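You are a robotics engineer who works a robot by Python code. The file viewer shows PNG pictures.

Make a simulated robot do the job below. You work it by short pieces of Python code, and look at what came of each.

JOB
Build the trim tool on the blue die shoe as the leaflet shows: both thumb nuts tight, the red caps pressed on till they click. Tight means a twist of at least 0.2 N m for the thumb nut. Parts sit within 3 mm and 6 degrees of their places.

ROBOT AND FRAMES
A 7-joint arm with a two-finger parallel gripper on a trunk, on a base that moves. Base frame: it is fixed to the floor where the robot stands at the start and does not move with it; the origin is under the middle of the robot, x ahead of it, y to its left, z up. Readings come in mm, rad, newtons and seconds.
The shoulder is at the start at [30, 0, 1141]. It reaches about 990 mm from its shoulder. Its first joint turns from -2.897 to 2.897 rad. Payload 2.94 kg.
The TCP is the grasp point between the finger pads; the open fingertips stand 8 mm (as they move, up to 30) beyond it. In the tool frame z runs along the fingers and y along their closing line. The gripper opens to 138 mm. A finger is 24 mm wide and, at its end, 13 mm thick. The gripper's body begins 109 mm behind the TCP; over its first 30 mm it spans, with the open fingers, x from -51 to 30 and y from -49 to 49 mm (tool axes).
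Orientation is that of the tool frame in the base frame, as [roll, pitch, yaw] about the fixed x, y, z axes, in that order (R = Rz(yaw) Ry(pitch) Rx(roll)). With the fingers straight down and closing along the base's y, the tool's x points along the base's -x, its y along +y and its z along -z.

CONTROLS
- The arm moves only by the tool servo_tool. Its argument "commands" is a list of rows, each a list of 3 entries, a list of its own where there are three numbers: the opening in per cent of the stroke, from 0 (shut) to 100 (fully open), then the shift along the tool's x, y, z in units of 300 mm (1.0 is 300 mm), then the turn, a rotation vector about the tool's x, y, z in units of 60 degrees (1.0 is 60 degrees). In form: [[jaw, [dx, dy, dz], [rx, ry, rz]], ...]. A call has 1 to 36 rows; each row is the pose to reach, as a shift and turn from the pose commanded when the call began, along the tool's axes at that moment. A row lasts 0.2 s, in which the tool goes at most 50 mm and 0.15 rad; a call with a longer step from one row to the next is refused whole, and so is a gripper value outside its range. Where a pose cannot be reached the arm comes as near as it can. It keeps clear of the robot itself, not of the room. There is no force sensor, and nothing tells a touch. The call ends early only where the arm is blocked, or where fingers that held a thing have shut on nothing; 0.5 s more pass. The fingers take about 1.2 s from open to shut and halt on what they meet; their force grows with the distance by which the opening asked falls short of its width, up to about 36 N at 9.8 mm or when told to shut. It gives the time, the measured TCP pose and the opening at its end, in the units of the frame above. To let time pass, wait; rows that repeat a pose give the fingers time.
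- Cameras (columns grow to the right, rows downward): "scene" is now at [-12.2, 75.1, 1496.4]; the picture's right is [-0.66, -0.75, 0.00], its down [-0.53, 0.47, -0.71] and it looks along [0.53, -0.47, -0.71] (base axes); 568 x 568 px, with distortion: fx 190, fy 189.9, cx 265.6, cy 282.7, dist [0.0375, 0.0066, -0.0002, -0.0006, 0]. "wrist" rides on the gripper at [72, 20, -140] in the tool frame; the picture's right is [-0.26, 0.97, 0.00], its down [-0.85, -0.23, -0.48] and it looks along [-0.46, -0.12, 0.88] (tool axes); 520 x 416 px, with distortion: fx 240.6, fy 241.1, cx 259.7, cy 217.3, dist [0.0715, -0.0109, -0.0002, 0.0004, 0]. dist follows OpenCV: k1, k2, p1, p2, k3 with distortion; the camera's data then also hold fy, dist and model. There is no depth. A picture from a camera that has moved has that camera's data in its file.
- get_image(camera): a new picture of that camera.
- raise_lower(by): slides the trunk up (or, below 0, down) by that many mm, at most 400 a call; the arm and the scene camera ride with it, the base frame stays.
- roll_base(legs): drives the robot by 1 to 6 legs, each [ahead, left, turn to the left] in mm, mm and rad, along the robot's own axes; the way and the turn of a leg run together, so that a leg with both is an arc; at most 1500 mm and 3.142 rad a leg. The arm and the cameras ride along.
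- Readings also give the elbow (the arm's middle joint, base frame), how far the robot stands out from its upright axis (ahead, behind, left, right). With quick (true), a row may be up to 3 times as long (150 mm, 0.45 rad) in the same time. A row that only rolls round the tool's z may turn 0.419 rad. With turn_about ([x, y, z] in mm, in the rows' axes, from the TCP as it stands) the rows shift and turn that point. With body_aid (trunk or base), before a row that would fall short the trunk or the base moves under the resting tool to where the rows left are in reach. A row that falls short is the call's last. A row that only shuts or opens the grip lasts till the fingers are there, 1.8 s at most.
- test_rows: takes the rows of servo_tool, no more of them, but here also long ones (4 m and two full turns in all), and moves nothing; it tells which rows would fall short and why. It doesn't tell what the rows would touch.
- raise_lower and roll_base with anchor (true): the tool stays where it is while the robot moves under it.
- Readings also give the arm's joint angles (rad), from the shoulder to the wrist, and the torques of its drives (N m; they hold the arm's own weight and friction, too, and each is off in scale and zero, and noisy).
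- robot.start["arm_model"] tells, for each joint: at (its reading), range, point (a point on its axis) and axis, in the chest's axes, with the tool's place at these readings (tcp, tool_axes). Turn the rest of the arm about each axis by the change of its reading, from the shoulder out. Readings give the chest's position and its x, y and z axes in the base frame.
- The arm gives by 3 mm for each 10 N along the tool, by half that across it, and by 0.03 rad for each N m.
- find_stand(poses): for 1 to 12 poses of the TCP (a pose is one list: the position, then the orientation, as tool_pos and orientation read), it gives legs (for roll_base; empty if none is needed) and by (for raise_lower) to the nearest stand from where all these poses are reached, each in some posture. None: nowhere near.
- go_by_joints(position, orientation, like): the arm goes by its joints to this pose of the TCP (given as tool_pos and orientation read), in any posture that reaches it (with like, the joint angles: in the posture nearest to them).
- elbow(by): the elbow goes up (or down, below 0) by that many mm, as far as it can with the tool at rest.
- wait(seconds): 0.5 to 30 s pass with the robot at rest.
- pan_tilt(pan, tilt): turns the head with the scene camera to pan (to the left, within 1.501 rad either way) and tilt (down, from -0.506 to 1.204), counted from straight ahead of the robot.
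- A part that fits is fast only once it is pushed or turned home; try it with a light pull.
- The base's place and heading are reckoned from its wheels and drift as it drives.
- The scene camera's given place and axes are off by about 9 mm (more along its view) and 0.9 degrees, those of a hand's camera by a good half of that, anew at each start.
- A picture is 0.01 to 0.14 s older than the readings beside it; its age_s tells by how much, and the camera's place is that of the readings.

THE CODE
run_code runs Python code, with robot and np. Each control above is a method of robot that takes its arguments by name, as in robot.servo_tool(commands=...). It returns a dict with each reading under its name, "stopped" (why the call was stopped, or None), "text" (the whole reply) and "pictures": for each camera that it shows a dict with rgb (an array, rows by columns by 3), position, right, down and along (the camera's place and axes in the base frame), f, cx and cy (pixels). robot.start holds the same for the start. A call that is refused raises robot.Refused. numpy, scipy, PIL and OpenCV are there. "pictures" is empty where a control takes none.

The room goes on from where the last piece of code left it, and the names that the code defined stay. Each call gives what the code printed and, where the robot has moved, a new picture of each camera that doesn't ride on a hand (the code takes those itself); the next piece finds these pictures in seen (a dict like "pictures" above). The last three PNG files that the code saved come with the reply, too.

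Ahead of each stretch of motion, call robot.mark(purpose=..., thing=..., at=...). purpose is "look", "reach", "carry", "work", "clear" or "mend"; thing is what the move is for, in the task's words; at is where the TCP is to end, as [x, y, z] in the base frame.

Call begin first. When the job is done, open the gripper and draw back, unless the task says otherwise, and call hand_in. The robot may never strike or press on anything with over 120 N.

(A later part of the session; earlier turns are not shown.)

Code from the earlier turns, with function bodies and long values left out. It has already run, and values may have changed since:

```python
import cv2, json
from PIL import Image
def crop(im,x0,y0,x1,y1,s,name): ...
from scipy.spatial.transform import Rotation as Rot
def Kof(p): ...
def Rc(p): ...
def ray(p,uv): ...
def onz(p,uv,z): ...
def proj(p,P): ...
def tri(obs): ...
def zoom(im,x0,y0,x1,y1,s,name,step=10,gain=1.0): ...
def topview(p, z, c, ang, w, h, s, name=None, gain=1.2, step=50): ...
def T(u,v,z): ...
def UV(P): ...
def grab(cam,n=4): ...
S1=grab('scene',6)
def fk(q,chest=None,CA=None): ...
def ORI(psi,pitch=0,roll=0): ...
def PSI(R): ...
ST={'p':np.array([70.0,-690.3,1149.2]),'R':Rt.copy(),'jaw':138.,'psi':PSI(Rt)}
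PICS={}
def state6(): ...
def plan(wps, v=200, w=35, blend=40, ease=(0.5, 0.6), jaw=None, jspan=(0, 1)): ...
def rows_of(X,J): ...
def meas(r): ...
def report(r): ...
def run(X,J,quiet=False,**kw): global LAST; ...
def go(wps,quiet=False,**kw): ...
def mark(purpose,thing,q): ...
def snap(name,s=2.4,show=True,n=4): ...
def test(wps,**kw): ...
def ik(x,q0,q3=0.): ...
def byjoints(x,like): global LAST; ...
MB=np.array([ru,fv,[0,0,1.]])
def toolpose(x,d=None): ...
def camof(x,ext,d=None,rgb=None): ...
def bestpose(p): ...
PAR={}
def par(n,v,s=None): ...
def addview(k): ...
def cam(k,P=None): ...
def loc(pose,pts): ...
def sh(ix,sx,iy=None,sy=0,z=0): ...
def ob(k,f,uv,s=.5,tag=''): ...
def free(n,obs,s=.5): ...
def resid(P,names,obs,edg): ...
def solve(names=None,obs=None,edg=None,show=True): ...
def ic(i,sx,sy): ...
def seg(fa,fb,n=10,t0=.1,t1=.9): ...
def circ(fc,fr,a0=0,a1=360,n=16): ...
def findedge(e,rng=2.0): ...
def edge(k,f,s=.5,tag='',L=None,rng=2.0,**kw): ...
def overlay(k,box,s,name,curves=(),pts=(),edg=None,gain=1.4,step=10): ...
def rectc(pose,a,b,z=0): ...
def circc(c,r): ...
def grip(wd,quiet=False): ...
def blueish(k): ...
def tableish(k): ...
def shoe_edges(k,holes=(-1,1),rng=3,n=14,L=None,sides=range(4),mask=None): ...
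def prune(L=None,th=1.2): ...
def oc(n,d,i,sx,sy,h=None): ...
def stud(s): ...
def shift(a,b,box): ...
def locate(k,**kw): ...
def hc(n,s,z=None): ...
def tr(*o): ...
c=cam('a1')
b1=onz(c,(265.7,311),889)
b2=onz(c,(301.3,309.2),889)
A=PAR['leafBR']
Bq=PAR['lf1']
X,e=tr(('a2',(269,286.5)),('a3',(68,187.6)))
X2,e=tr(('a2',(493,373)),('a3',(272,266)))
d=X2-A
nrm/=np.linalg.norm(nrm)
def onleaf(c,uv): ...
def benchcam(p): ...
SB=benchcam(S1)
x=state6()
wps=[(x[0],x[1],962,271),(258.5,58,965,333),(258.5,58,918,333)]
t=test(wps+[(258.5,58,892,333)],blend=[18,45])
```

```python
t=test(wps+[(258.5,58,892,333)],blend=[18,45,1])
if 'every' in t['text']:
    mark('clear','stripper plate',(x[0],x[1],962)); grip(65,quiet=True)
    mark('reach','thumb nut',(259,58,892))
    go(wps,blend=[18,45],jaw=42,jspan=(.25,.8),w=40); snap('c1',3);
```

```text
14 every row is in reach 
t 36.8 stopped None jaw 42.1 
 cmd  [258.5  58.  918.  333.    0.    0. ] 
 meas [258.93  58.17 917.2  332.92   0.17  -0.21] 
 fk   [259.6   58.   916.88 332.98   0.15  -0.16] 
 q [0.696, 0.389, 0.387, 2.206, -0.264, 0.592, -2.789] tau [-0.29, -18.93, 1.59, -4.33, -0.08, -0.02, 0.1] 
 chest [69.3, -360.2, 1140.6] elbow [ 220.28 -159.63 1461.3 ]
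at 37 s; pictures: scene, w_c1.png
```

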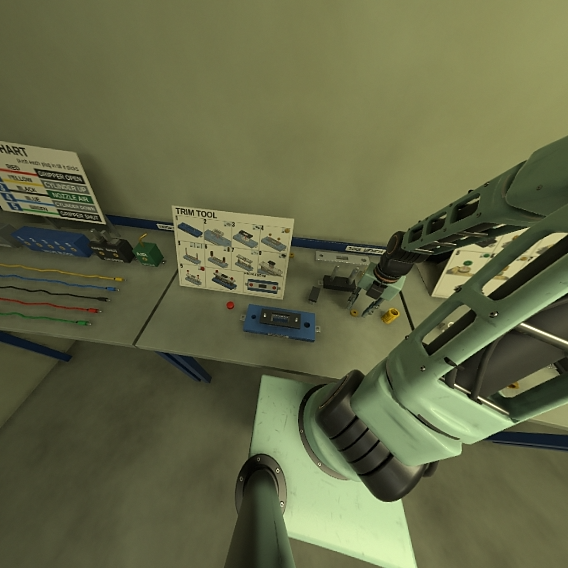

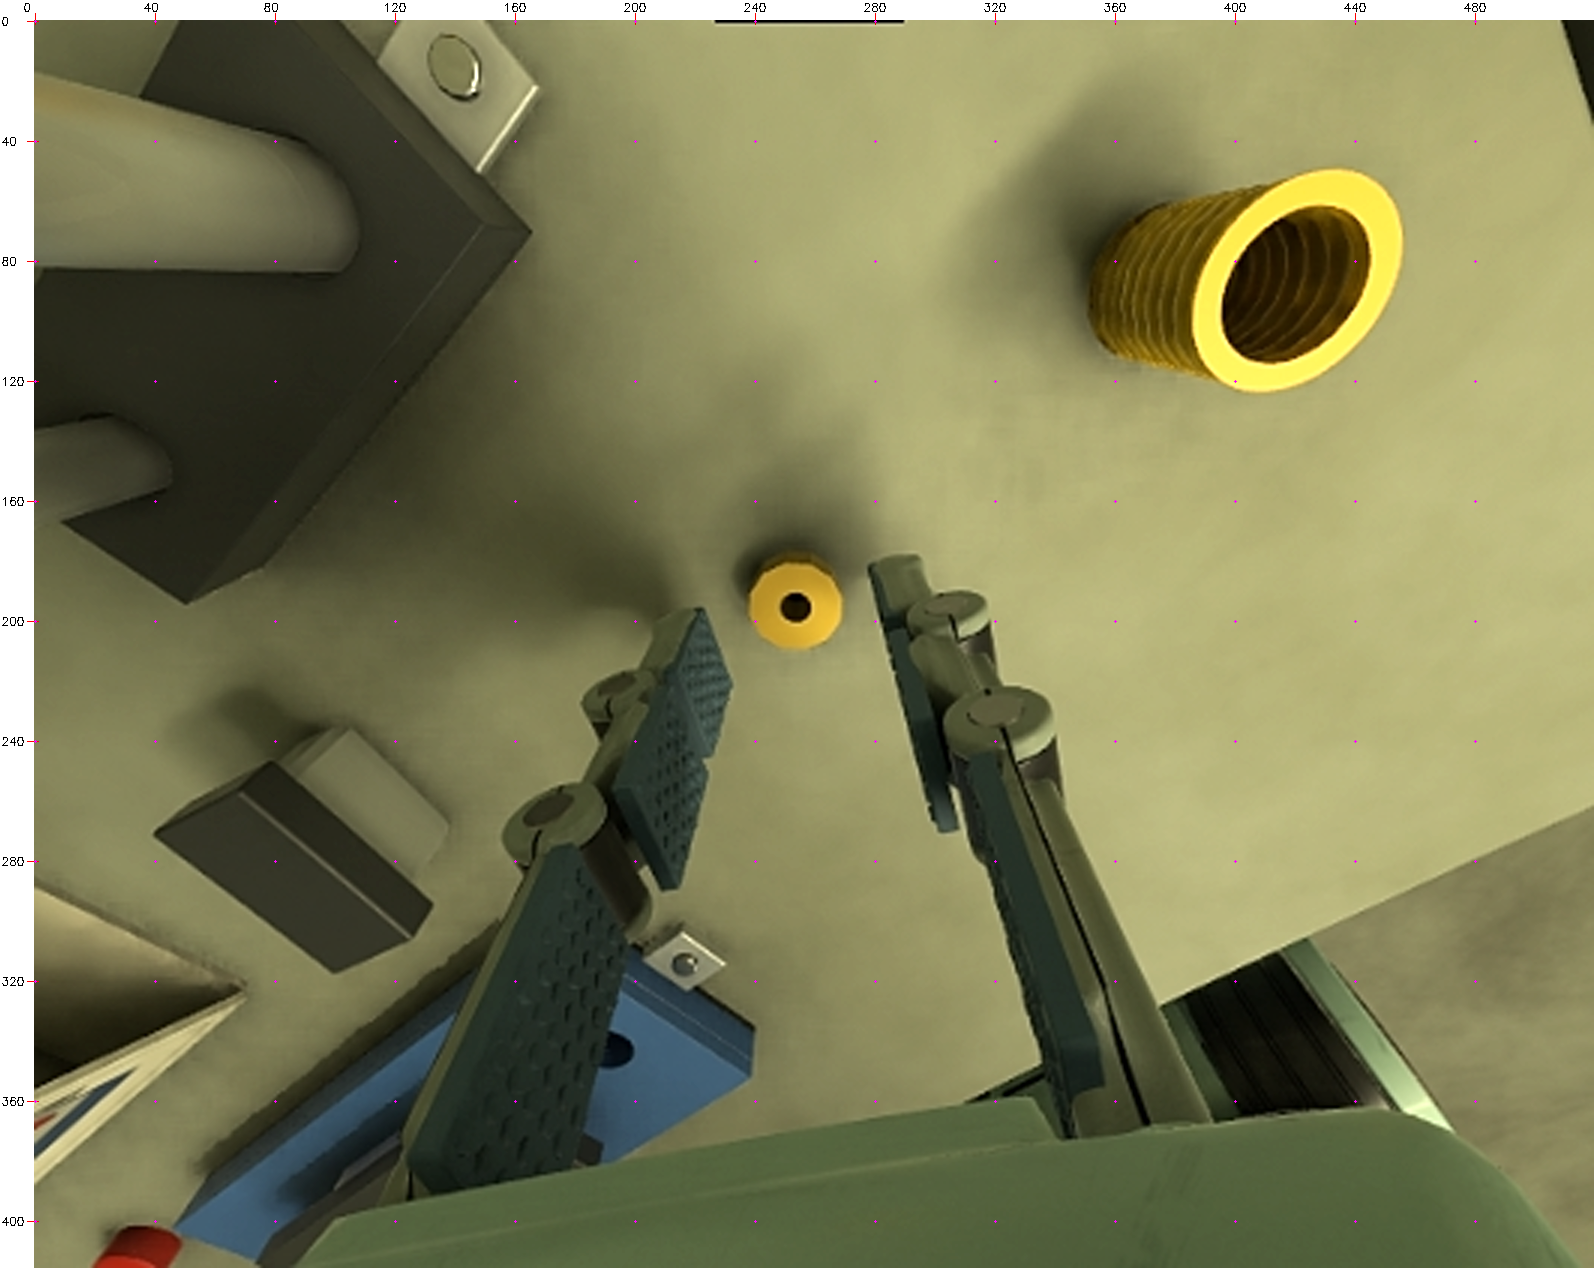

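```python
addview('c1')
ob('c1',sh(0,1,1,-1),(239.2,351.6),.7);ob('c1',lambda P:P['scrR'],(216.5,314.7),.7);ob('c1',sh(0,-1,1,1),(46.3,401.3),.8)
free('rackFRbot',[('a1',(252.3,292.8)),('b1',(105,301.4)),('W1',(374.2,287.8)),('c1',(165.7,70))],.6)
free('rackFL',[('a1',(314,299.7)),('b1',(182.7,372)),('c1',(50.2,194.3))],.7)
ob('W1',lambda P:P['nut1top'],(381,255.8))
par('rn',[4.5,13.3]); edge('c1',circ(lambda P:P['nut1top'],lambda P:P['rn'][0]),rng=2.5,tag='nut')
par('sprA',[372.9,56,914]); par('rs',[11,15.5])
ob('a1',lambda P:P['sprA'],(184.8,274.5));ob('W1',lambda P:P['sprA'],(330.8,278.7));ob('c1',lambda P:P['sprA'],(419.5,89),2)
par('fing42',[21.05,29],[.4,10])
for sx,sy,uv in [(1,1,(277.3,181.3)),(1,-1,(222.8,195.6)),(-1,-1,(232.5,221.3))]:
    ob('T:c1',lambda P,sx=sx,sy=sy:np.array([sx*P['fing'][2],sy*P['fing42'][0],P['fing42'][1]]),uv,.8,'fing')
solve(['sprA','rn','nut1top','d_c1'],show=False)
edge('c1',circ(lambda P:P['sprA'],lambda P:P['rs'][0]),rng=3,tag='spr');edge('c1',circ(lambda P:P['sprA'],lambda P:P['rs'][1]),rng=3,tag='spr')
solve(show=False);prune();solve(show=['ext','shoe','sdim','nut1top','rn','sprA','rs','d_c1','fing42','rackFRbot','nut2top'])
print(toolpose(PICS['c1']['x'],PAR['d_c1'])[0]-state6()[:3],PICS['c1']['x'])
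def topb(k,c,w,h,s,name,gain=1.3,step=5,cm=None):
    p=cm or cam(k); U,V=np.meshgrid((np.arange(int(w*s))+.5)/s-w/2,h/2-(np.arange(int(h*s))+.5)/s)
    P=np.array(c)+np.stack([U,V,0*U],-1); uv=proj(p,P.reshape(-1,3)).reshape(*U.shape,2).astype(np.float32)
    o=np.clip(cv2.remap(p['rgb'],uv[...,0],uv[...,1],cv2.INTER_CUBIC)*float(gain),0,255).astype(np.uint8)
    for u in np.arange(-(w//2//step)*step,w/2,step):
        for v in np.arange(-(h//2//step)*step,h/2,step): cv2.circle(o,(int((u+w/2)*s),int((h/2-v)*s)),3 if u==0 and v==0 else 1,(255,0,255),-1)
    Image.fromarray(o).save(name)
topb('c1',PAR['nut1top'],40,40,18,'z1.png',1.1)
def flats(k,c,r0=13.2):
    e=dict(k=k,f=circ(lambda P:np.array(c),lambda P:r0,n=180),w=.3); findedge(e,1.5)
    Q=np.array([onz(cam(k),uv,c[2]) for uv in e['uv']])-c; r=np.hypot(Q[:,0],Q[:,1]); a=np.arctan2(Q[:,1],Q[:,0]); ok=e['ok']
    for n in (8,10,12,14,16):
        A=np.stack([1+0*a,np.cos(a),np.sin(a),np.cos(2*a),np.sin(2*a),np.cos(n*a),np.sin(n*a)],1); w_=np.linalg.lstsq(A[ok],r[ok],rcond=None)[0]
        print(n,'r',w_[:3],'amp',np.hypot(*w_[5:]).round(3),'flat normal at',((np.degrees(np.arctan2(w_[6],w_[5]))+180)/n%(360/n)).round(1))
flats('c1',PAR['nut1top'])
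```

```text
rms 0.351
  ext [ 2.09  5.04  0.96 -0.03 -0.07 -0.07] +- [0.37 0.3  1.02 0.07 0.06 0.05]
  shoe [ -7.92 -22.66 880.6   -0.16] +- [0.26 0.24 1.09 0.06]
  sdim [122.07  49.94  38.84  23.79  94.2   54.09] +- [0.17 0.09 0.12 0.12 0.14 0.32]
  nut2top [ 10.32 321.37 874.9 ] +- [0.92 2.4  1.99]
  nut1top [258.52  58.46 874.21] +- [0.4  0.41 1.2 ]
  d_c1 [ 0.26 -0.24  0.61 -0.01  0.06  0.  ] +- [0.37 0.41 0.46 0.08 0.08 0.07]
  rackFRbot [272.65 161.4  860.27] +- [0.51 0.68 1.48]
  rn [ 4.19 13.3 ] +- [   0.11 1000.  ]
  sprA [372.45  56.23 913.76] +- [0.56 0.52 1.29]
  rs [11.4  15.94] +- [0.09 0.11]
  fing42 [21.09 29.08] +- [0.28 1.42]
[ 0.61  0.54 -0.63] [258.85  58.79 916.76 332.92   0.15  -0.17]
8 r [12.66  0.05  0.09] amp 0.013 flat normal at 2.5
10 r [12.66  0.05  0.09] amp 0.018 flat normal at 1.5
12 r [12.66  0.05  0.09] amp 0.157 flat normal at 14.0
14 r [12.66  0.05  0.09] amp 0.018 flat normal at 9.3
16 r [12.66  0.05  0.09] amp 0.025 flat normal at 12.5
at 37 s; pictures: z1.png
```

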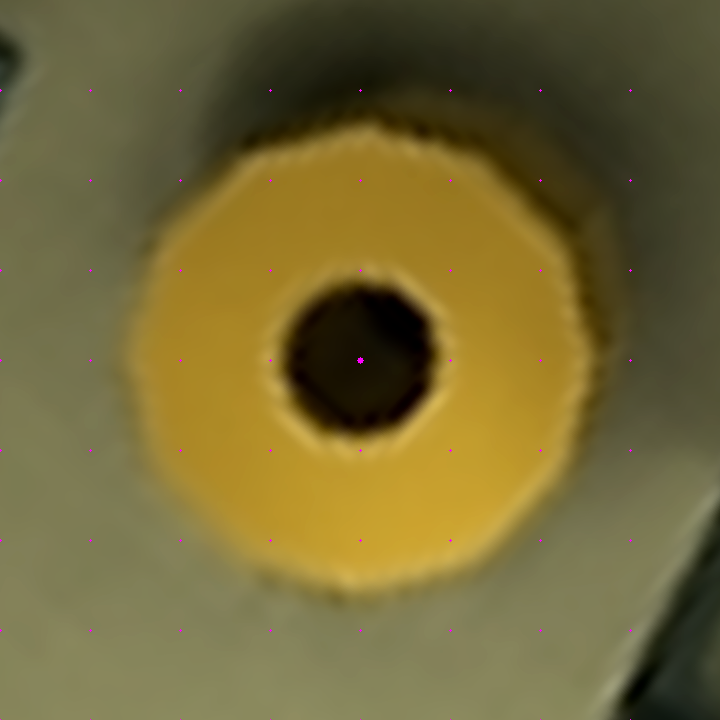

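```python
g=(257.95,58.0,893,344)
t=test([g])
if 'every' not in t['text']: g=(257.95,58.0,893,314)
go([g],v=60,jaw=36,quiet=True); r=grip(13); snap('c2',show=False)
sR=stud(1)(PAR); print(sR)
wps=[(g[0],g[1],965,g[3]-4),(sR[0]-.6,sR[1]-.6,972,362),(sR[0]-.6,sR[1]-.6,952,362)]
t=test(wps,blend=[45,18])
if 23<r['gripper_width']<27 and 'every' in t['text']:
    mark('carry','thumb nut',(sR[0],sR[1],940))
    go(wps,blend=[45,18]); snap('c3',3); locate('c3')
```

```text
5 every row is in reach 
t 39.2 stopped None jaw 25.1 
 cmd  [257.95  58.   893.   344.     0.     0.  ] 
 meas [259.12  58.64 892.2  344.09   0.11   0.02] 
 fk   [259.24  57.33 891.39 344.06   0.16  -0.03] 
 q [0.778, 0.471, 0.482, 2.217, -0.421, 0.543, -2.843] tau [0.51, -18.48, 2.16, -4.03, 0.05, 0.09, 0.07] 
 chest [69.4, -360.3, 1140.5] elbow [ 249.77 -146.35 1447.5 ]
[ 46.17 -22.81 913.56]
11 every row is in reach 
t 41.8 stopped None jaw 25.1 
 cmd  [ 45.57 -23.41 952.   362.     0.     0.  ] 
 meas [ 46.09 -24.13 952.     1.68  -0.17   0.21] 
 fk   [ 46.5  -23.48 951.32   1.7   -0.13   0.23] 
 q [0.632, 0.127, 0.955, 2.484, -0.182, 0.588, -2.705] tau [0.81, -9.36, 1.52, -4.52, 0.13, 0.09, 0.04] 
 chest [69.5, -360.4, 1140.5] elbow [ 142.23 -226.69 1497.1 ]
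c3 n 26 tool [ 46.07 -23.21 951.81] [ 1.64 -0.14  0.21] d [ 0.06  0.09  0.04 -0.01 -0.02 -0.02] true-cmd [ 0.5   0.2  -0.19]
at 42 s; pictures: scene, w_c3.png
```

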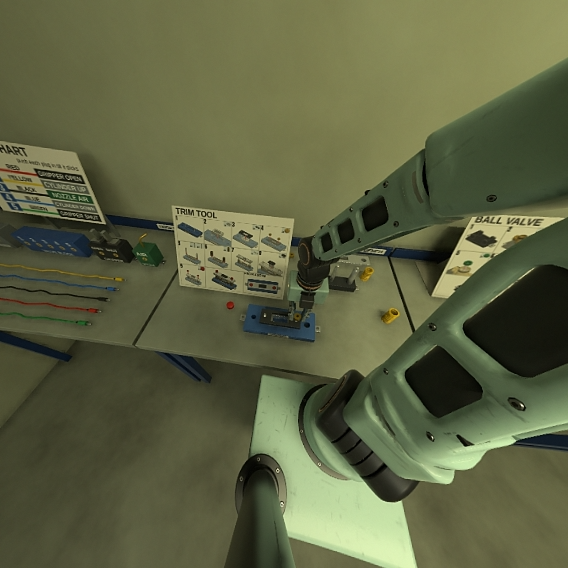

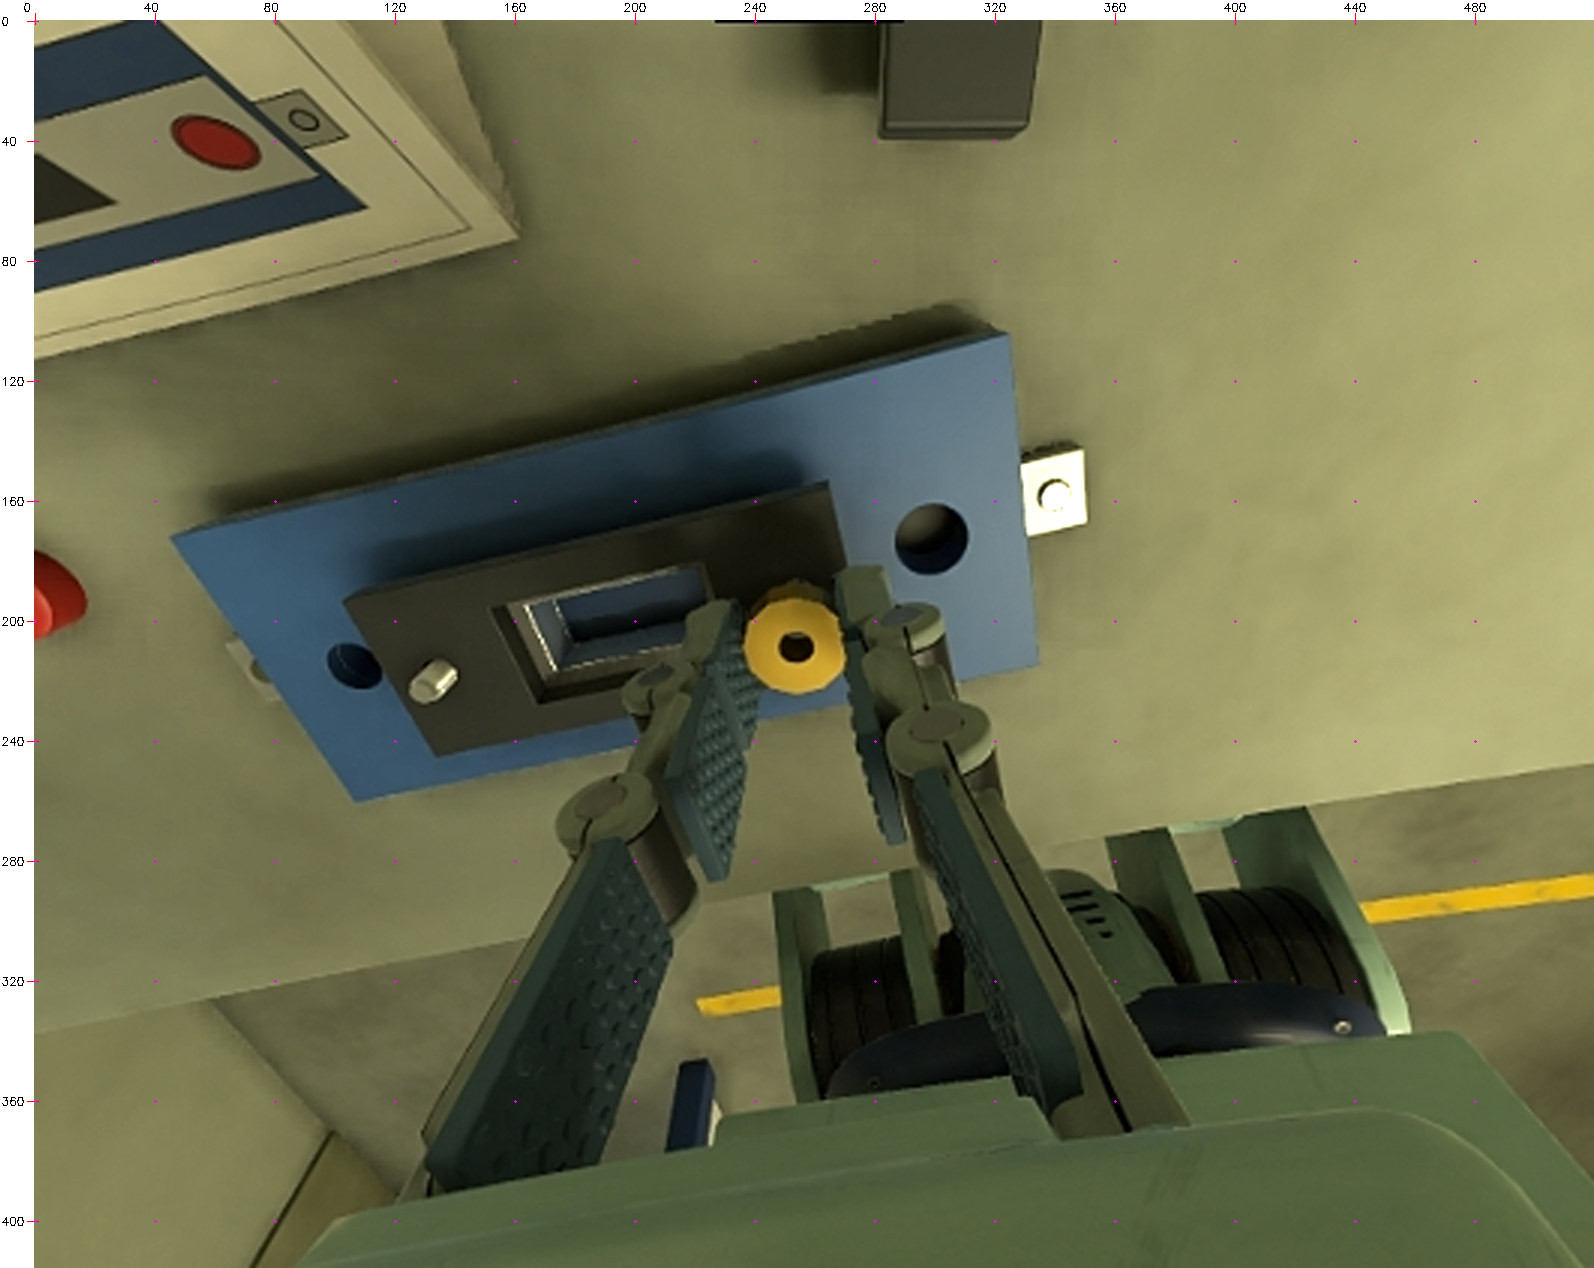

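```python
ob('c3',stud(-1),(129.3,222.7),.7); ob('a7',stud(1),(226.9,139.2),.6); ob('b4',stud(1),(228.9,133.4),.6); ob('b4',stud(-1),(272,268.5),.7)
solve(['ext','shoe','sdim','stud','d_c3','d_b4','d_a7','d_b3','d_a6','d_a2'],show=['ext','shoe','sdim','stud','d_c3'])
def heldcircle(k,z,r,c0=(0,0),rng=2.5,a0=0,a1=360,n=24):
    par('tmp',[c0[0],c0[1],r])
    for g_ in (rng,1.2):
        L=[]; edge('T:'+k,circ(lambda P:np.array([P['tmp'][0],P['tmp'][1],z]),lambda P:P['tmp'][2],a0,a1,n),L=L,rng=g_,w=.5); solve(['tmp'],[],L,show=False)
    return PAR['tmp'].copy(),int(L[0]['ok'].sum())
hn,n_=heldcircle('c3',18,4.2); print(hn,n_,heldcircle('c3',18,12.66))
p,R=toolpose(PICS['c3']['x'],PAR['d_c3']); nb=p+R@np.array([hn[0],hn[1],32]); off=stud(1)(PAR)-nb; print(nb,off)
x=state6()
if np.abs(off[:2]).max()<1.5:
    tgt=x[:2]+off[:2]
    go([(*tgt,948,362),(*tgt,936.5,362)],v=20,blend=1); snap('c4',show=False); locate('c4'); print(heldcircle('c4',18,4.2),heldcircle('c4',18,12.66))
    zoom(PICS['c4']['rgb'],160,130,340,270,6,'z1.png',10,1.4)
```

```text
rms 0.371
  ext [ 2.09  5.04  0.96 -0.03 -0.07 -0.07] +- [0.08 0.1  0.09 0.02 0.02 0.02]
  shoe [ -7.92 -22.65 880.61  -0.15] +- [0.08 0.07 0.11 0.03]
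  sdim [122.07  49.93  38.84  23.79  94.19  53.97] +- [0.09 0.06 0.1  0.12 0.08 0.2 ]
  stud [32.47] +- [0.49]
  d_c3 [ 0.02  0.05  0.05 -0.   -0.02 -0.02] +- [0.33 0.27 0.35 0.08 0.07 0.07]
[-0.05  0.21  4.22] 24 (array([-0.09,  0.1 , 12.74]), 22)
[ 46.13 -23.21 919.83] [-0.09  0.41 -6.75]
t 43.3 stopped None jaw 25.1 
 cmd  [ 45.48 -23.   936.5  362.     0.     0.  ] 
 meas [ 46.11 -23.4  940.4    1.68  -0.17   0.21] 
 fk   [ 46.15 -22.57 940.67   1.68  -0.04   0.15] 
 q [0.586, 0.178, 0.918, 2.491, -0.265, 0.557, -2.625] tau [-0.7, -4.84, 1.24, -2.66, 0.03, -0.64, 0.09] 
 chest [70.2, -360.0, 1141.2] elbow [ 150.25 -208.12 1489.7 ]
c4 n 26 tool [ 45.84 -22.89 940.41] [ 1.67 -0.1   0.21] d [ 0.22 -0.36  0.07 -0.02 -0.01  0.02] true-cmd [0.36 0.1  3.91]
(array([0.02, 0.25, 4.26]), 24) (array([-0.08,  0.12, 12.75]), 22)
at 43 s; pictures: scene, z1.png
```

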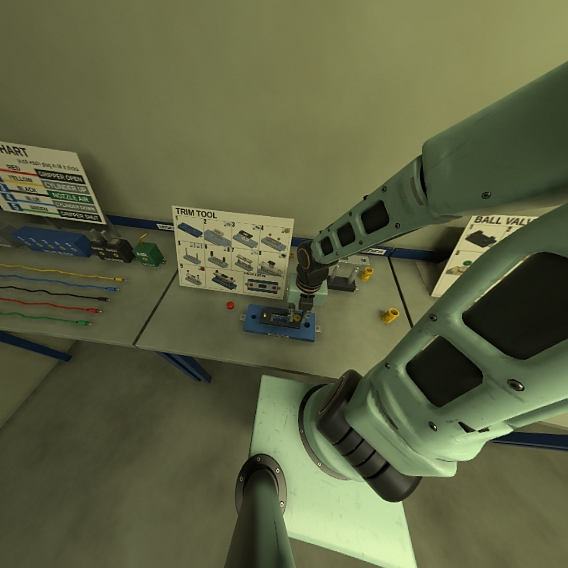

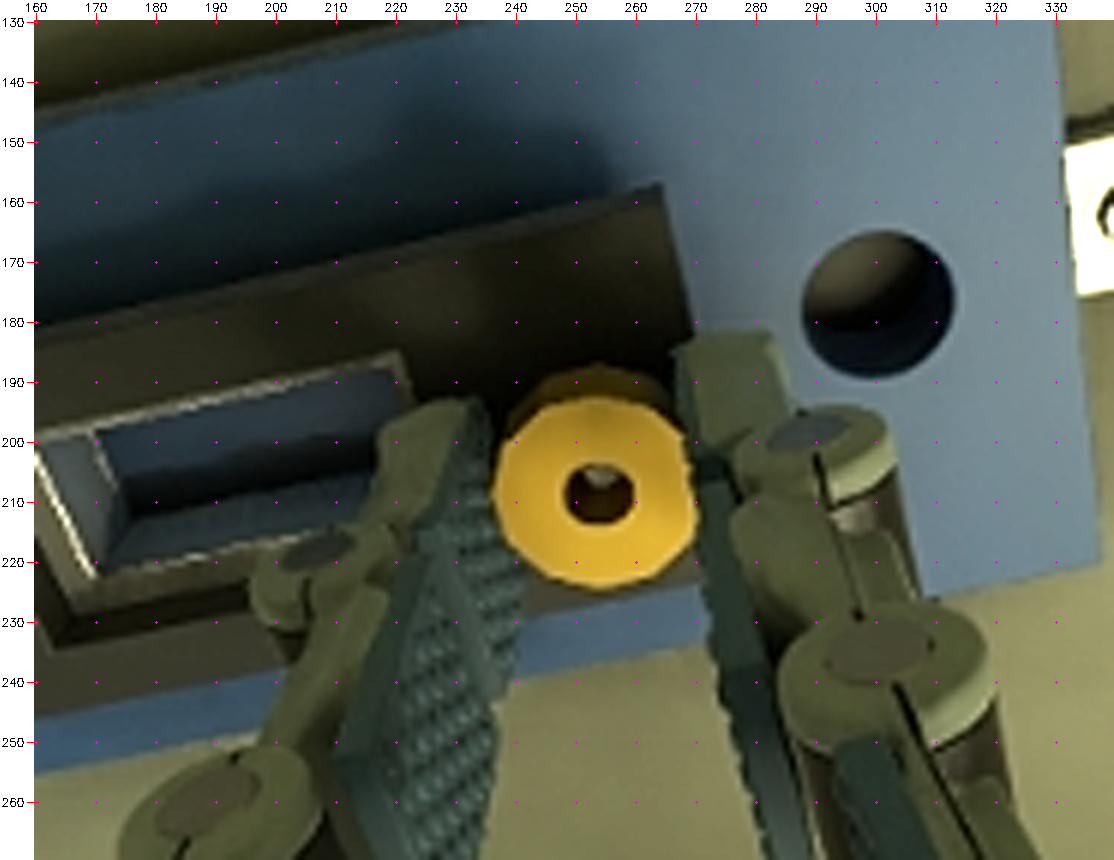

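```python
x=state6(); mark('work','thumb nut',(x[0],x[1],934))
r=go([(x[0],x[1],x[2],182)],w=75,ease=(.4,.4)); snap('c5',show=False); locate('c5'); print(heldcircle('c5',18,4.2),heldcircle('c5',18,12.66))
zoom(PICS['c5']['rgb'],160,130,340,270,6,'z1.png',10,1.4)
```

```text
t 46.5 stopped None jaw 25.1 
 cmd  [ 45.48 -23.   936.5  182.     0.     0.  ] 
 meas [ 47.04 -22.22 939.7  182.05   0.11   0.09] 
 fk   [ 46.37 -21.85 939.84 182.04   0.07   0.25] 
 q [0.056, 0.122, 0.363, 2.489, -0.093, 0.541, 0.344] tau [-0.05, -7.89, 0.67, -2.64, 0.11, -0.37, 0.1] 
 chest [70.4, -360.0, 1140.9] elbow [ 117.67 -217.15 1496.3 ]
c5 n 47 tool [ 46.12 -22.92 940.05] [182.19   0.11   0.19] d [-0.72 -0.33  0.27 -0.    0.01  0.14] true-cmd [0.64 0.08 3.55]
(array([-0.09,  0.15,  4.27]), 24) (array([-0.11, -0.1 , 12.57]), 24)
at 46 s; pictures: scene, z1.png
```

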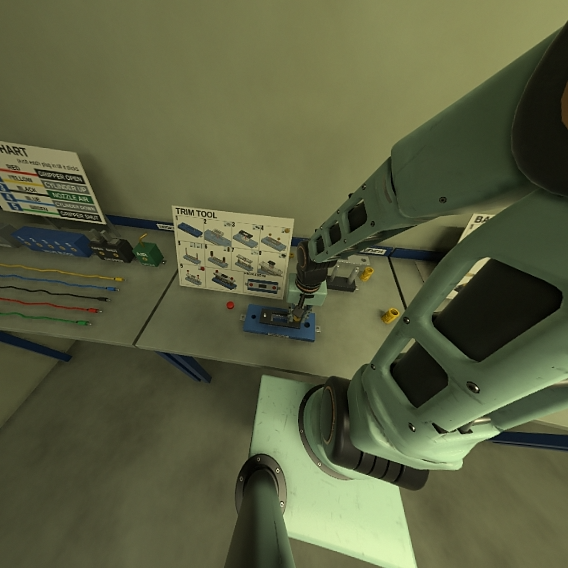

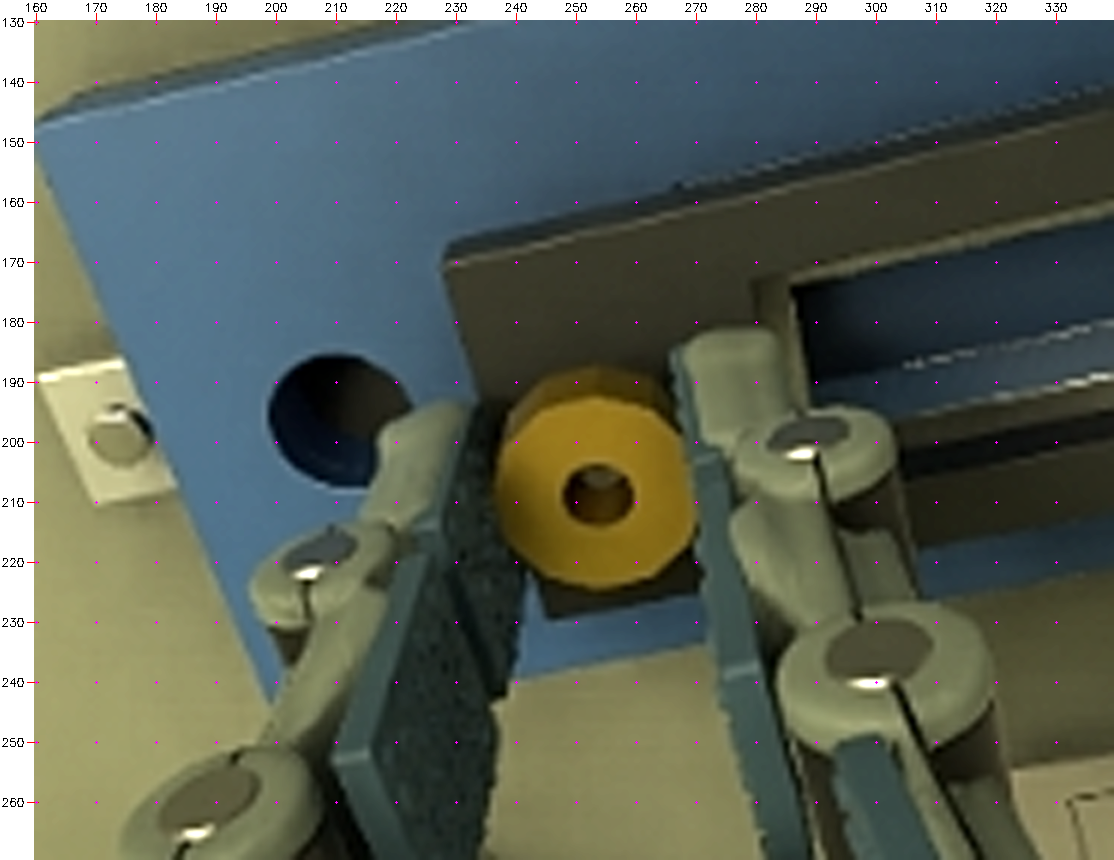

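```python
x=state6()
r=go([(x[0],x[1],x[2],38)],w=70,ease=(.4,.4)); snap('c6',show=False); locate('c6'); print(heldcircle('c6',18,4.2),heldcircle('c6',18,12.66))
zoom(PICS['c6']['rgb'],160,130,340,270,6,'z1.png',10,1.4)
```

```text
t 49.3 stopped None jaw 24.7 
 cmd  [ 45.48 -23.   936.5   38.     0.     0.  ] 
 meas [ 46.26 -22.43 939.4   38.29   0.06   0.09] 
 fk   [ 46.34 -22.29 939.05  38.27   0.13   0.12] 
 q [-0.26, 0.117, 0.03, 2.489, -0.005, 0.539, 2.763] tau [-0.29, -9.69, 0.71, -3.22, 0.02, -0.3, 0.07] 
 chest [70.6, -360.0, 1140.9] elbow [ 105.92 -221.6  1494.8 ]
c6 n 31 tool [ 45.92 -23.19 939.54] [38.36  0.11  0.1 ] d [ 0.3  -0.58  0.02  0.01 -0.01  0.1 ] true-cmd [ 0.44 -0.2   3.04]
(array([-0.05,  0.22,  4.24]), 24) (array([-0.21,  0.05, 12.77]), 22)
at 49 s; pictures: scene, z1.png
```

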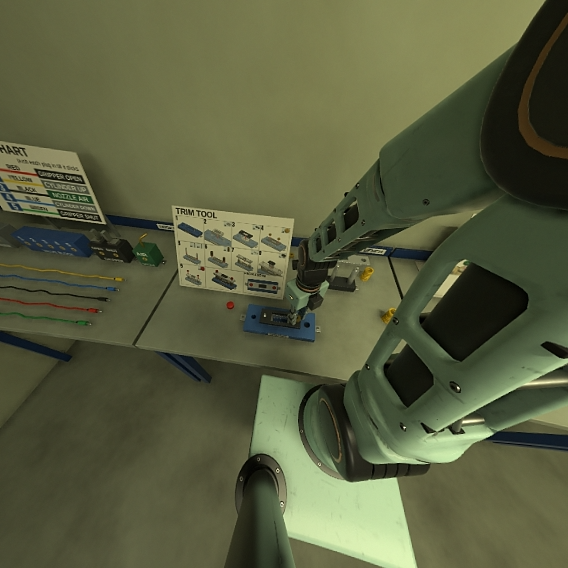

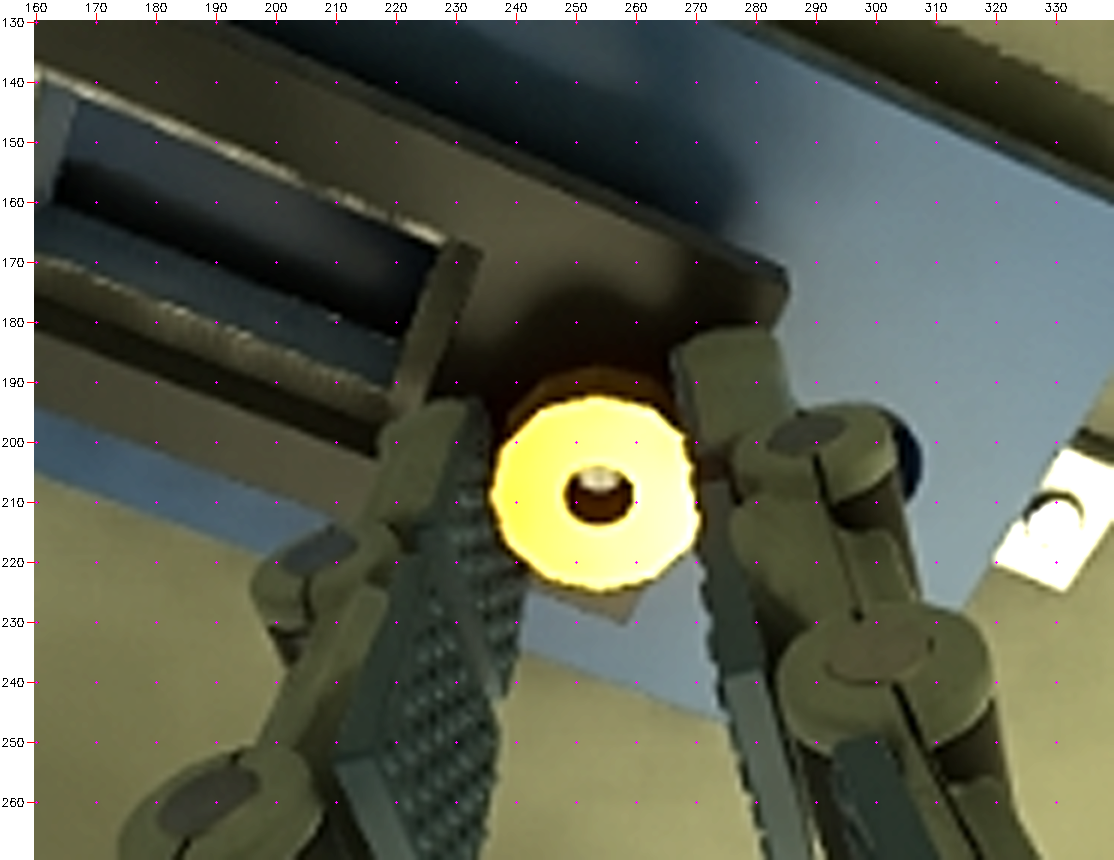

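```python
overlay('a2',(30,185,85,230),14,'z2.png',[circc(PAR['nut1top']-[0,0,h],12.7) for h in (0,10,14)])
x=state6()
grip(35,quiet=True)
t=test([(x[0],x[1],x[2],368)],w=115,ease=(.4,.4))
if 'every' in t['text']:
    go([(x[0],x[1],x[2],368)],w=115,ease=(.4,.4),quiet=True); snap('c7',show=False); p,R=locate('c7'); zoom(PICS['c7']['rgb'],160,130,340,270,6,'z1.png',10,1.4)
    c=np.r_[stud(1)(PAR)[:2],921.5]; flats('c7',c,12.7); report(LAST)
```

```text
17 would fall short: row 10, 11, 12, 13 (row 10: joint 6, 7 at its end (1 is at the shoulder); short by 2.0 mm and 1.204 rad; another posture of the arm reaches the last pose; with body_aid the robot looks for a place from which the rows are in reach) [ 45.48 -23.   936.5  236.18   0.     0.  ]
at 50 s; pictures: scene, z2.png
```

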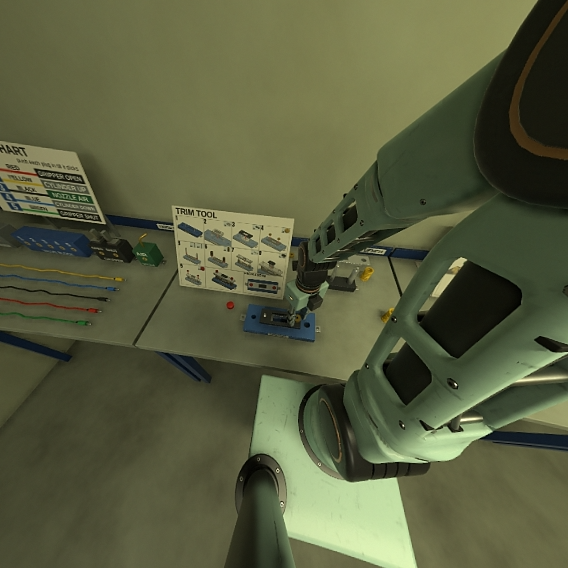

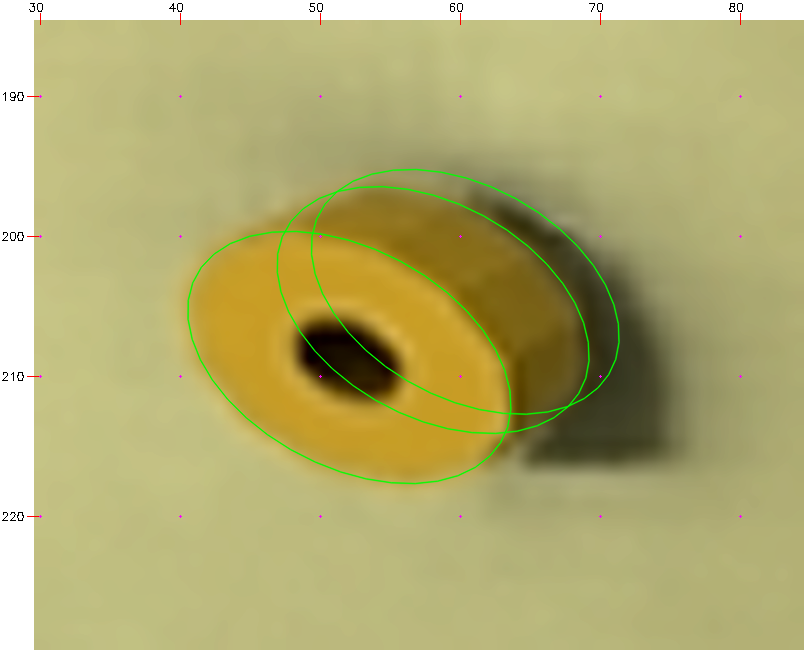

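```python
def rows_of(X,J):
    rows=[]; prev=np.zeros(3)
    for x,j in zip(X,J):
        p=T(*x[:3]);R=ORI(*x[3:]); rv=Rot.from_matrix(ST['R'].T@R).as_rotvec(); n=np.linalg.norm(rv)
        if n>1e-6: rv=min([rv+rv/n*2*np.pi*k for k in (-1,0,1)],key=lambda a:np.linalg.norm(a-prev))
        prev=rv; cl=lambda a:[float(round(b,7))+0. for b in a]
        rows.append([float(np.clip(j/138*100,0,100)),cl(ST['R'].T@(p-ST['p'])/300),cl(rv/np.radians(60))])
    return rows
t=test([(x[0],x[1],x[2],368)],w=115,ease=(.4,.4))
if 'every' in t['text']:
    go([(x[0],x[1],x[2],368)],w=115,ease=(.4,.4)); snap('c7',show=False); p,R=locate('c7'); zoom(PICS['c7']['rgb'],160,130,340,270,6,'z1.png',10,1.4)
    c=np.r_[stud(1)(PAR)[:2],921.5]; flats('c7',c,12.7)
```

```text
17 every row is in reach 
t 53.6 stopped None jaw 34.5 
 cmd  [ 45.48 -23.   936.5  368.     0.     0.  ] 
 meas [ 46.56 -24.31 937.8    8.21   0.    -0.09] 
 fk   [ 45.26 -23.49 936.62   8.22   0.08  -0.2 ] 
 q [0.574, 0.201, 0.915, 2.492, -0.314, 0.55, -2.688] tau [0.15, -9.55, 1.76, -3.89, 0.09, 0.03, 0.1] 
 chest [69.6, -358.8, 1142.0] elbow [ 155.17 -202.07 1491.9 ]
c7 n 26 tool [ 45.97 -22.43 936.2 ] [ 8.14  0.03 -0.26] d [ 0.44  0.8  -0.55  0.01 -0.06 -0.04] true-cmd [ 0.49  0.57 -0.3 ]
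8 r [12.73 -0.02 -0.13] amp 0.027 flat normal at 17.2
10 r [12.73 -0.02 -0.13] amp 0.006 flat normal at 0.9
12 r [12.73 -0.02 -0.13] amp 0.198 flat normal at 8.3
14 r [12.73 -0.02 -0.13] amp 0.002 flat normal at 23.3
16 r [12.73 -0.02 -0.13] amp 0.02 flat normal at 13.8
at 54 s; pictures: scene, z1.png
```

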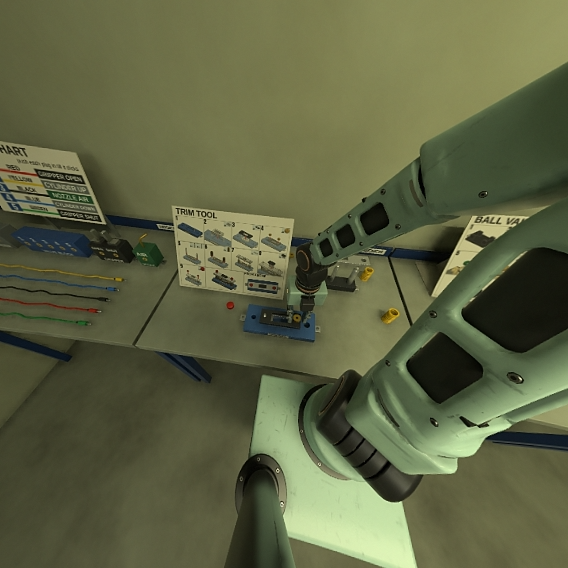

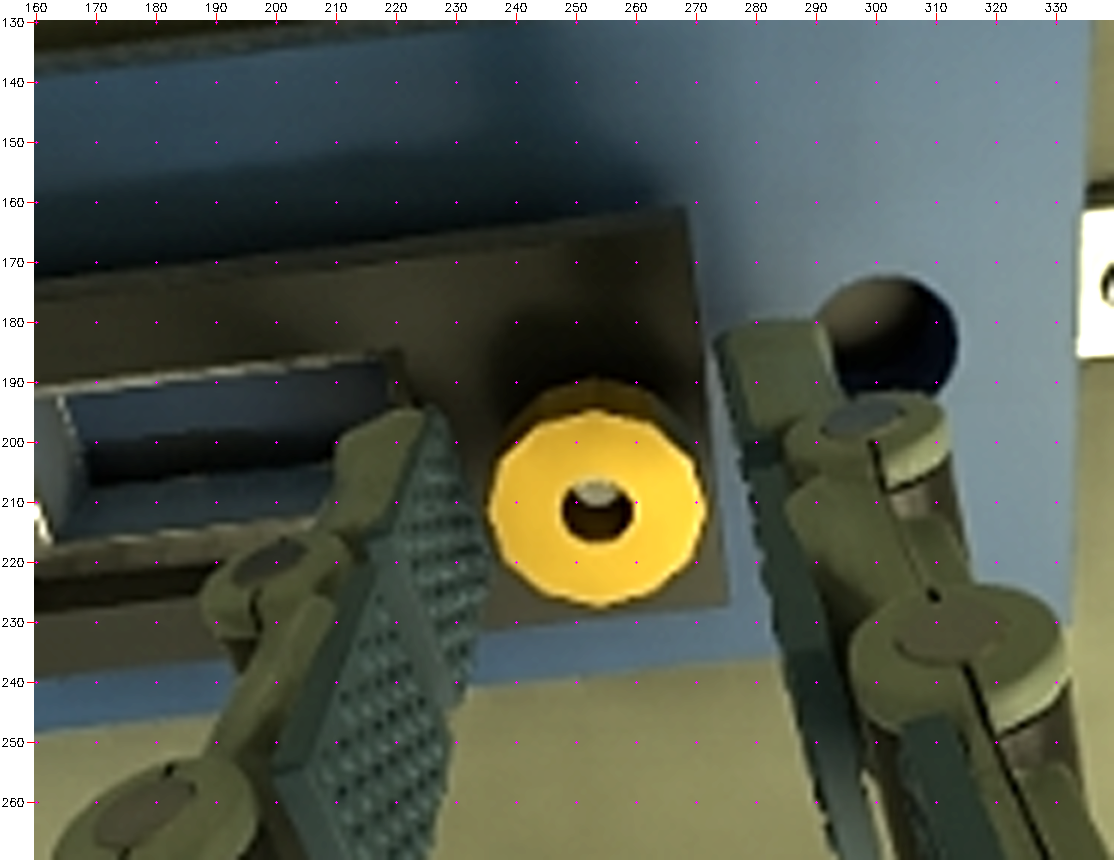

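```python
def turn(psis,w=80):
    for ps in psis:
        x=state6(); r=go([(x[0],x[1],x[2],ps)],w=w,ease=(.3,.3),quiet=True); m=meas(r); lag=(m[3]-ps+180)%360-180
        print('psi',ps,'lag %.2f'%lag,'z',m[2],'tau7',r['joint torques'][6],'jaw',r['gripper_width'],'q7',r['joint angles'][6],r['stopped'])
        if r['stopped'] or abs(r['joint torques'][6]-0.08)>0.15: return True
    return False
grip(19,quiet=True)
tight=turn([258,148,38])
snap('c8',show=False); p,R=locate('c8'); zoom(PICS['c8']['rgb'],160,130,340,270,6,'z1.png',10,1.2); flats('c8',np.r_[stud(1)(PAR)[:2],920.5],12.7)
```

```text
psi 258 lag -0.03 z 937.4 tau7 0.12 jaw 24.8 q7 -0.932 None
psi 148 lag 0.24 z 935.4 tau7 0.14 jaw 24.8 q7 0.904 None
psi 38 lag 0.00 z 935.0 tau7 0.07 jaw 24.8 q7 2.77 None
c8 n 32 tool [ 45.61 -22.78 935.12] [38.06 -0.01 -0.15] d [ 0.62  0.22 -0.2   0.   -0.05 -0.02] true-cmd [ 0.13  0.22 -1.38]
8 r [12.71 -0.18 -0.12] amp 0.068 flat normal at 10.3
10 r [12.7  -0.19 -0.12] amp 0.065 flat normal at 17.7
12 r [12.7  -0.19 -0.13] amp 0.127 flat normal at 8.2
14 r [12.7  -0.19 -0.12] amp 0.025 flat normal at 0.2
16 r [12.7  -0.19 -0.13] amp 0.037 flat normal at 0.1
at 62 s; pictures: scene, z1.png
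```

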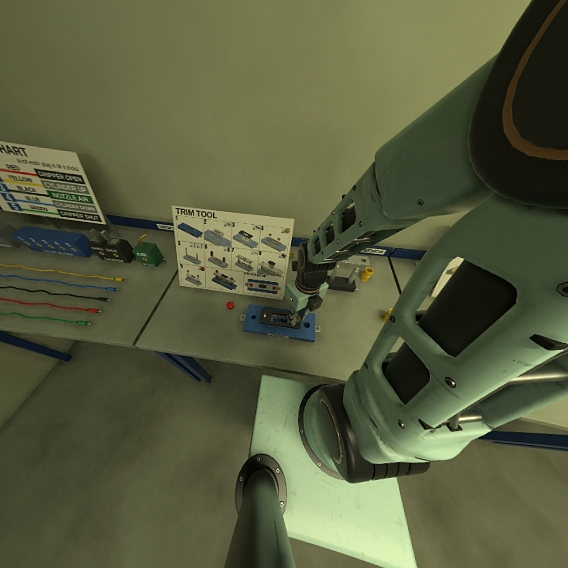

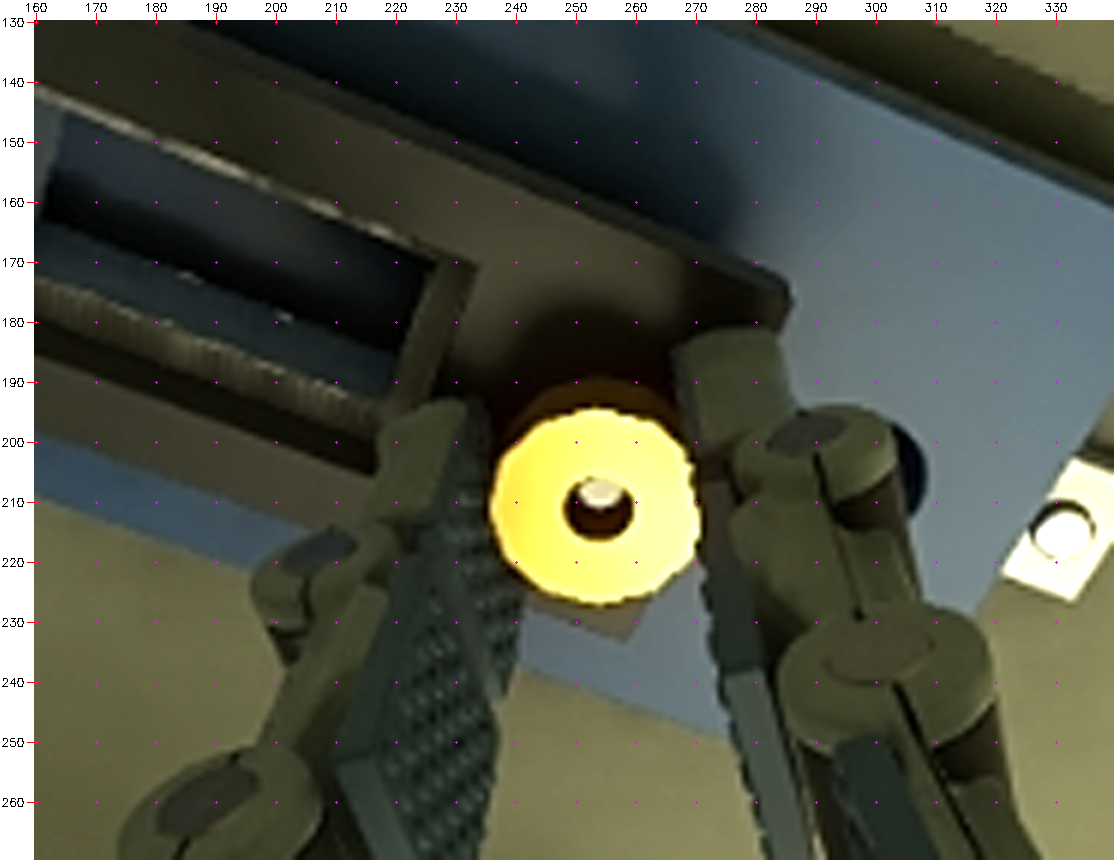

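```python
def rewind(ps):
    x=state6(); grip(35,quiet=True); r=go([(x[0],x[1],x[2],ps)],w=115,ease=(.4,.4),quiet=True); assert not r['stopped']; grip(19,quiet=True)
for i in range(2):
    rewind(368); tight=turn([258,148,38])
    if tight: break
snap('c9',show=False); p,R=locate('c9'); zoom(PICS['c9']['rgb'],160,130,340,270,6,'z1.png',10,1.2); report(LAST)
```

```text
psi 258 lag -0.14 z 937.2 tau7 0.12 jaw 25.0 q7 -0.92 None
psi 148 lag -0.16 z 935.1 tau7 0.14 jaw 25.0 q7 0.92 None
psi 38 lag -0.45 z 934.7 tau7 0.13 jaw 25.0 q7 2.772 None
psi 258 lag -0.03 z 935.8 tau7 0.12 jaw 24.9 q7 -0.932 None
psi 148 lag -0.33 z 934.8 tau7 0.08 jaw 24.9 q7 0.916 None
psi 38 lag -0.17 z 935.6 tau7 0.14 jaw 24.9 q7 2.775 None
c9 n 30 tool [ 46.14 -22.98 935.32] [37.86  0.19 -0.09] d [ 0.2  -0.05 -0.25  0.01 -0.04  0.02] true-cmd [ 0.66  0.02 -1.18]
t 85.3 stopped None jaw 24.9 
 cmd  [ 45.48 -23.   936.5   38.     0.     0.  ] 
 meas [ 46.92 -22.56 935.6   37.83   0.17  -0.09] 
 fk   [ 45.47 -23.12 935.94  37.87   0.14  -0.09] 
 q [-0.288, 0.127, 0.005, 2.492, -0.007, 0.524, 2.775] tau [-1.31, -13.26, 1.51, -4.73, 0.58, 0.26, 0.14] 
 chest [69.8, -359.1, 1141.5] elbow [ 105.78 -218.73 1496.4 ]
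at 85 s; pictures: scene, z1.png
```

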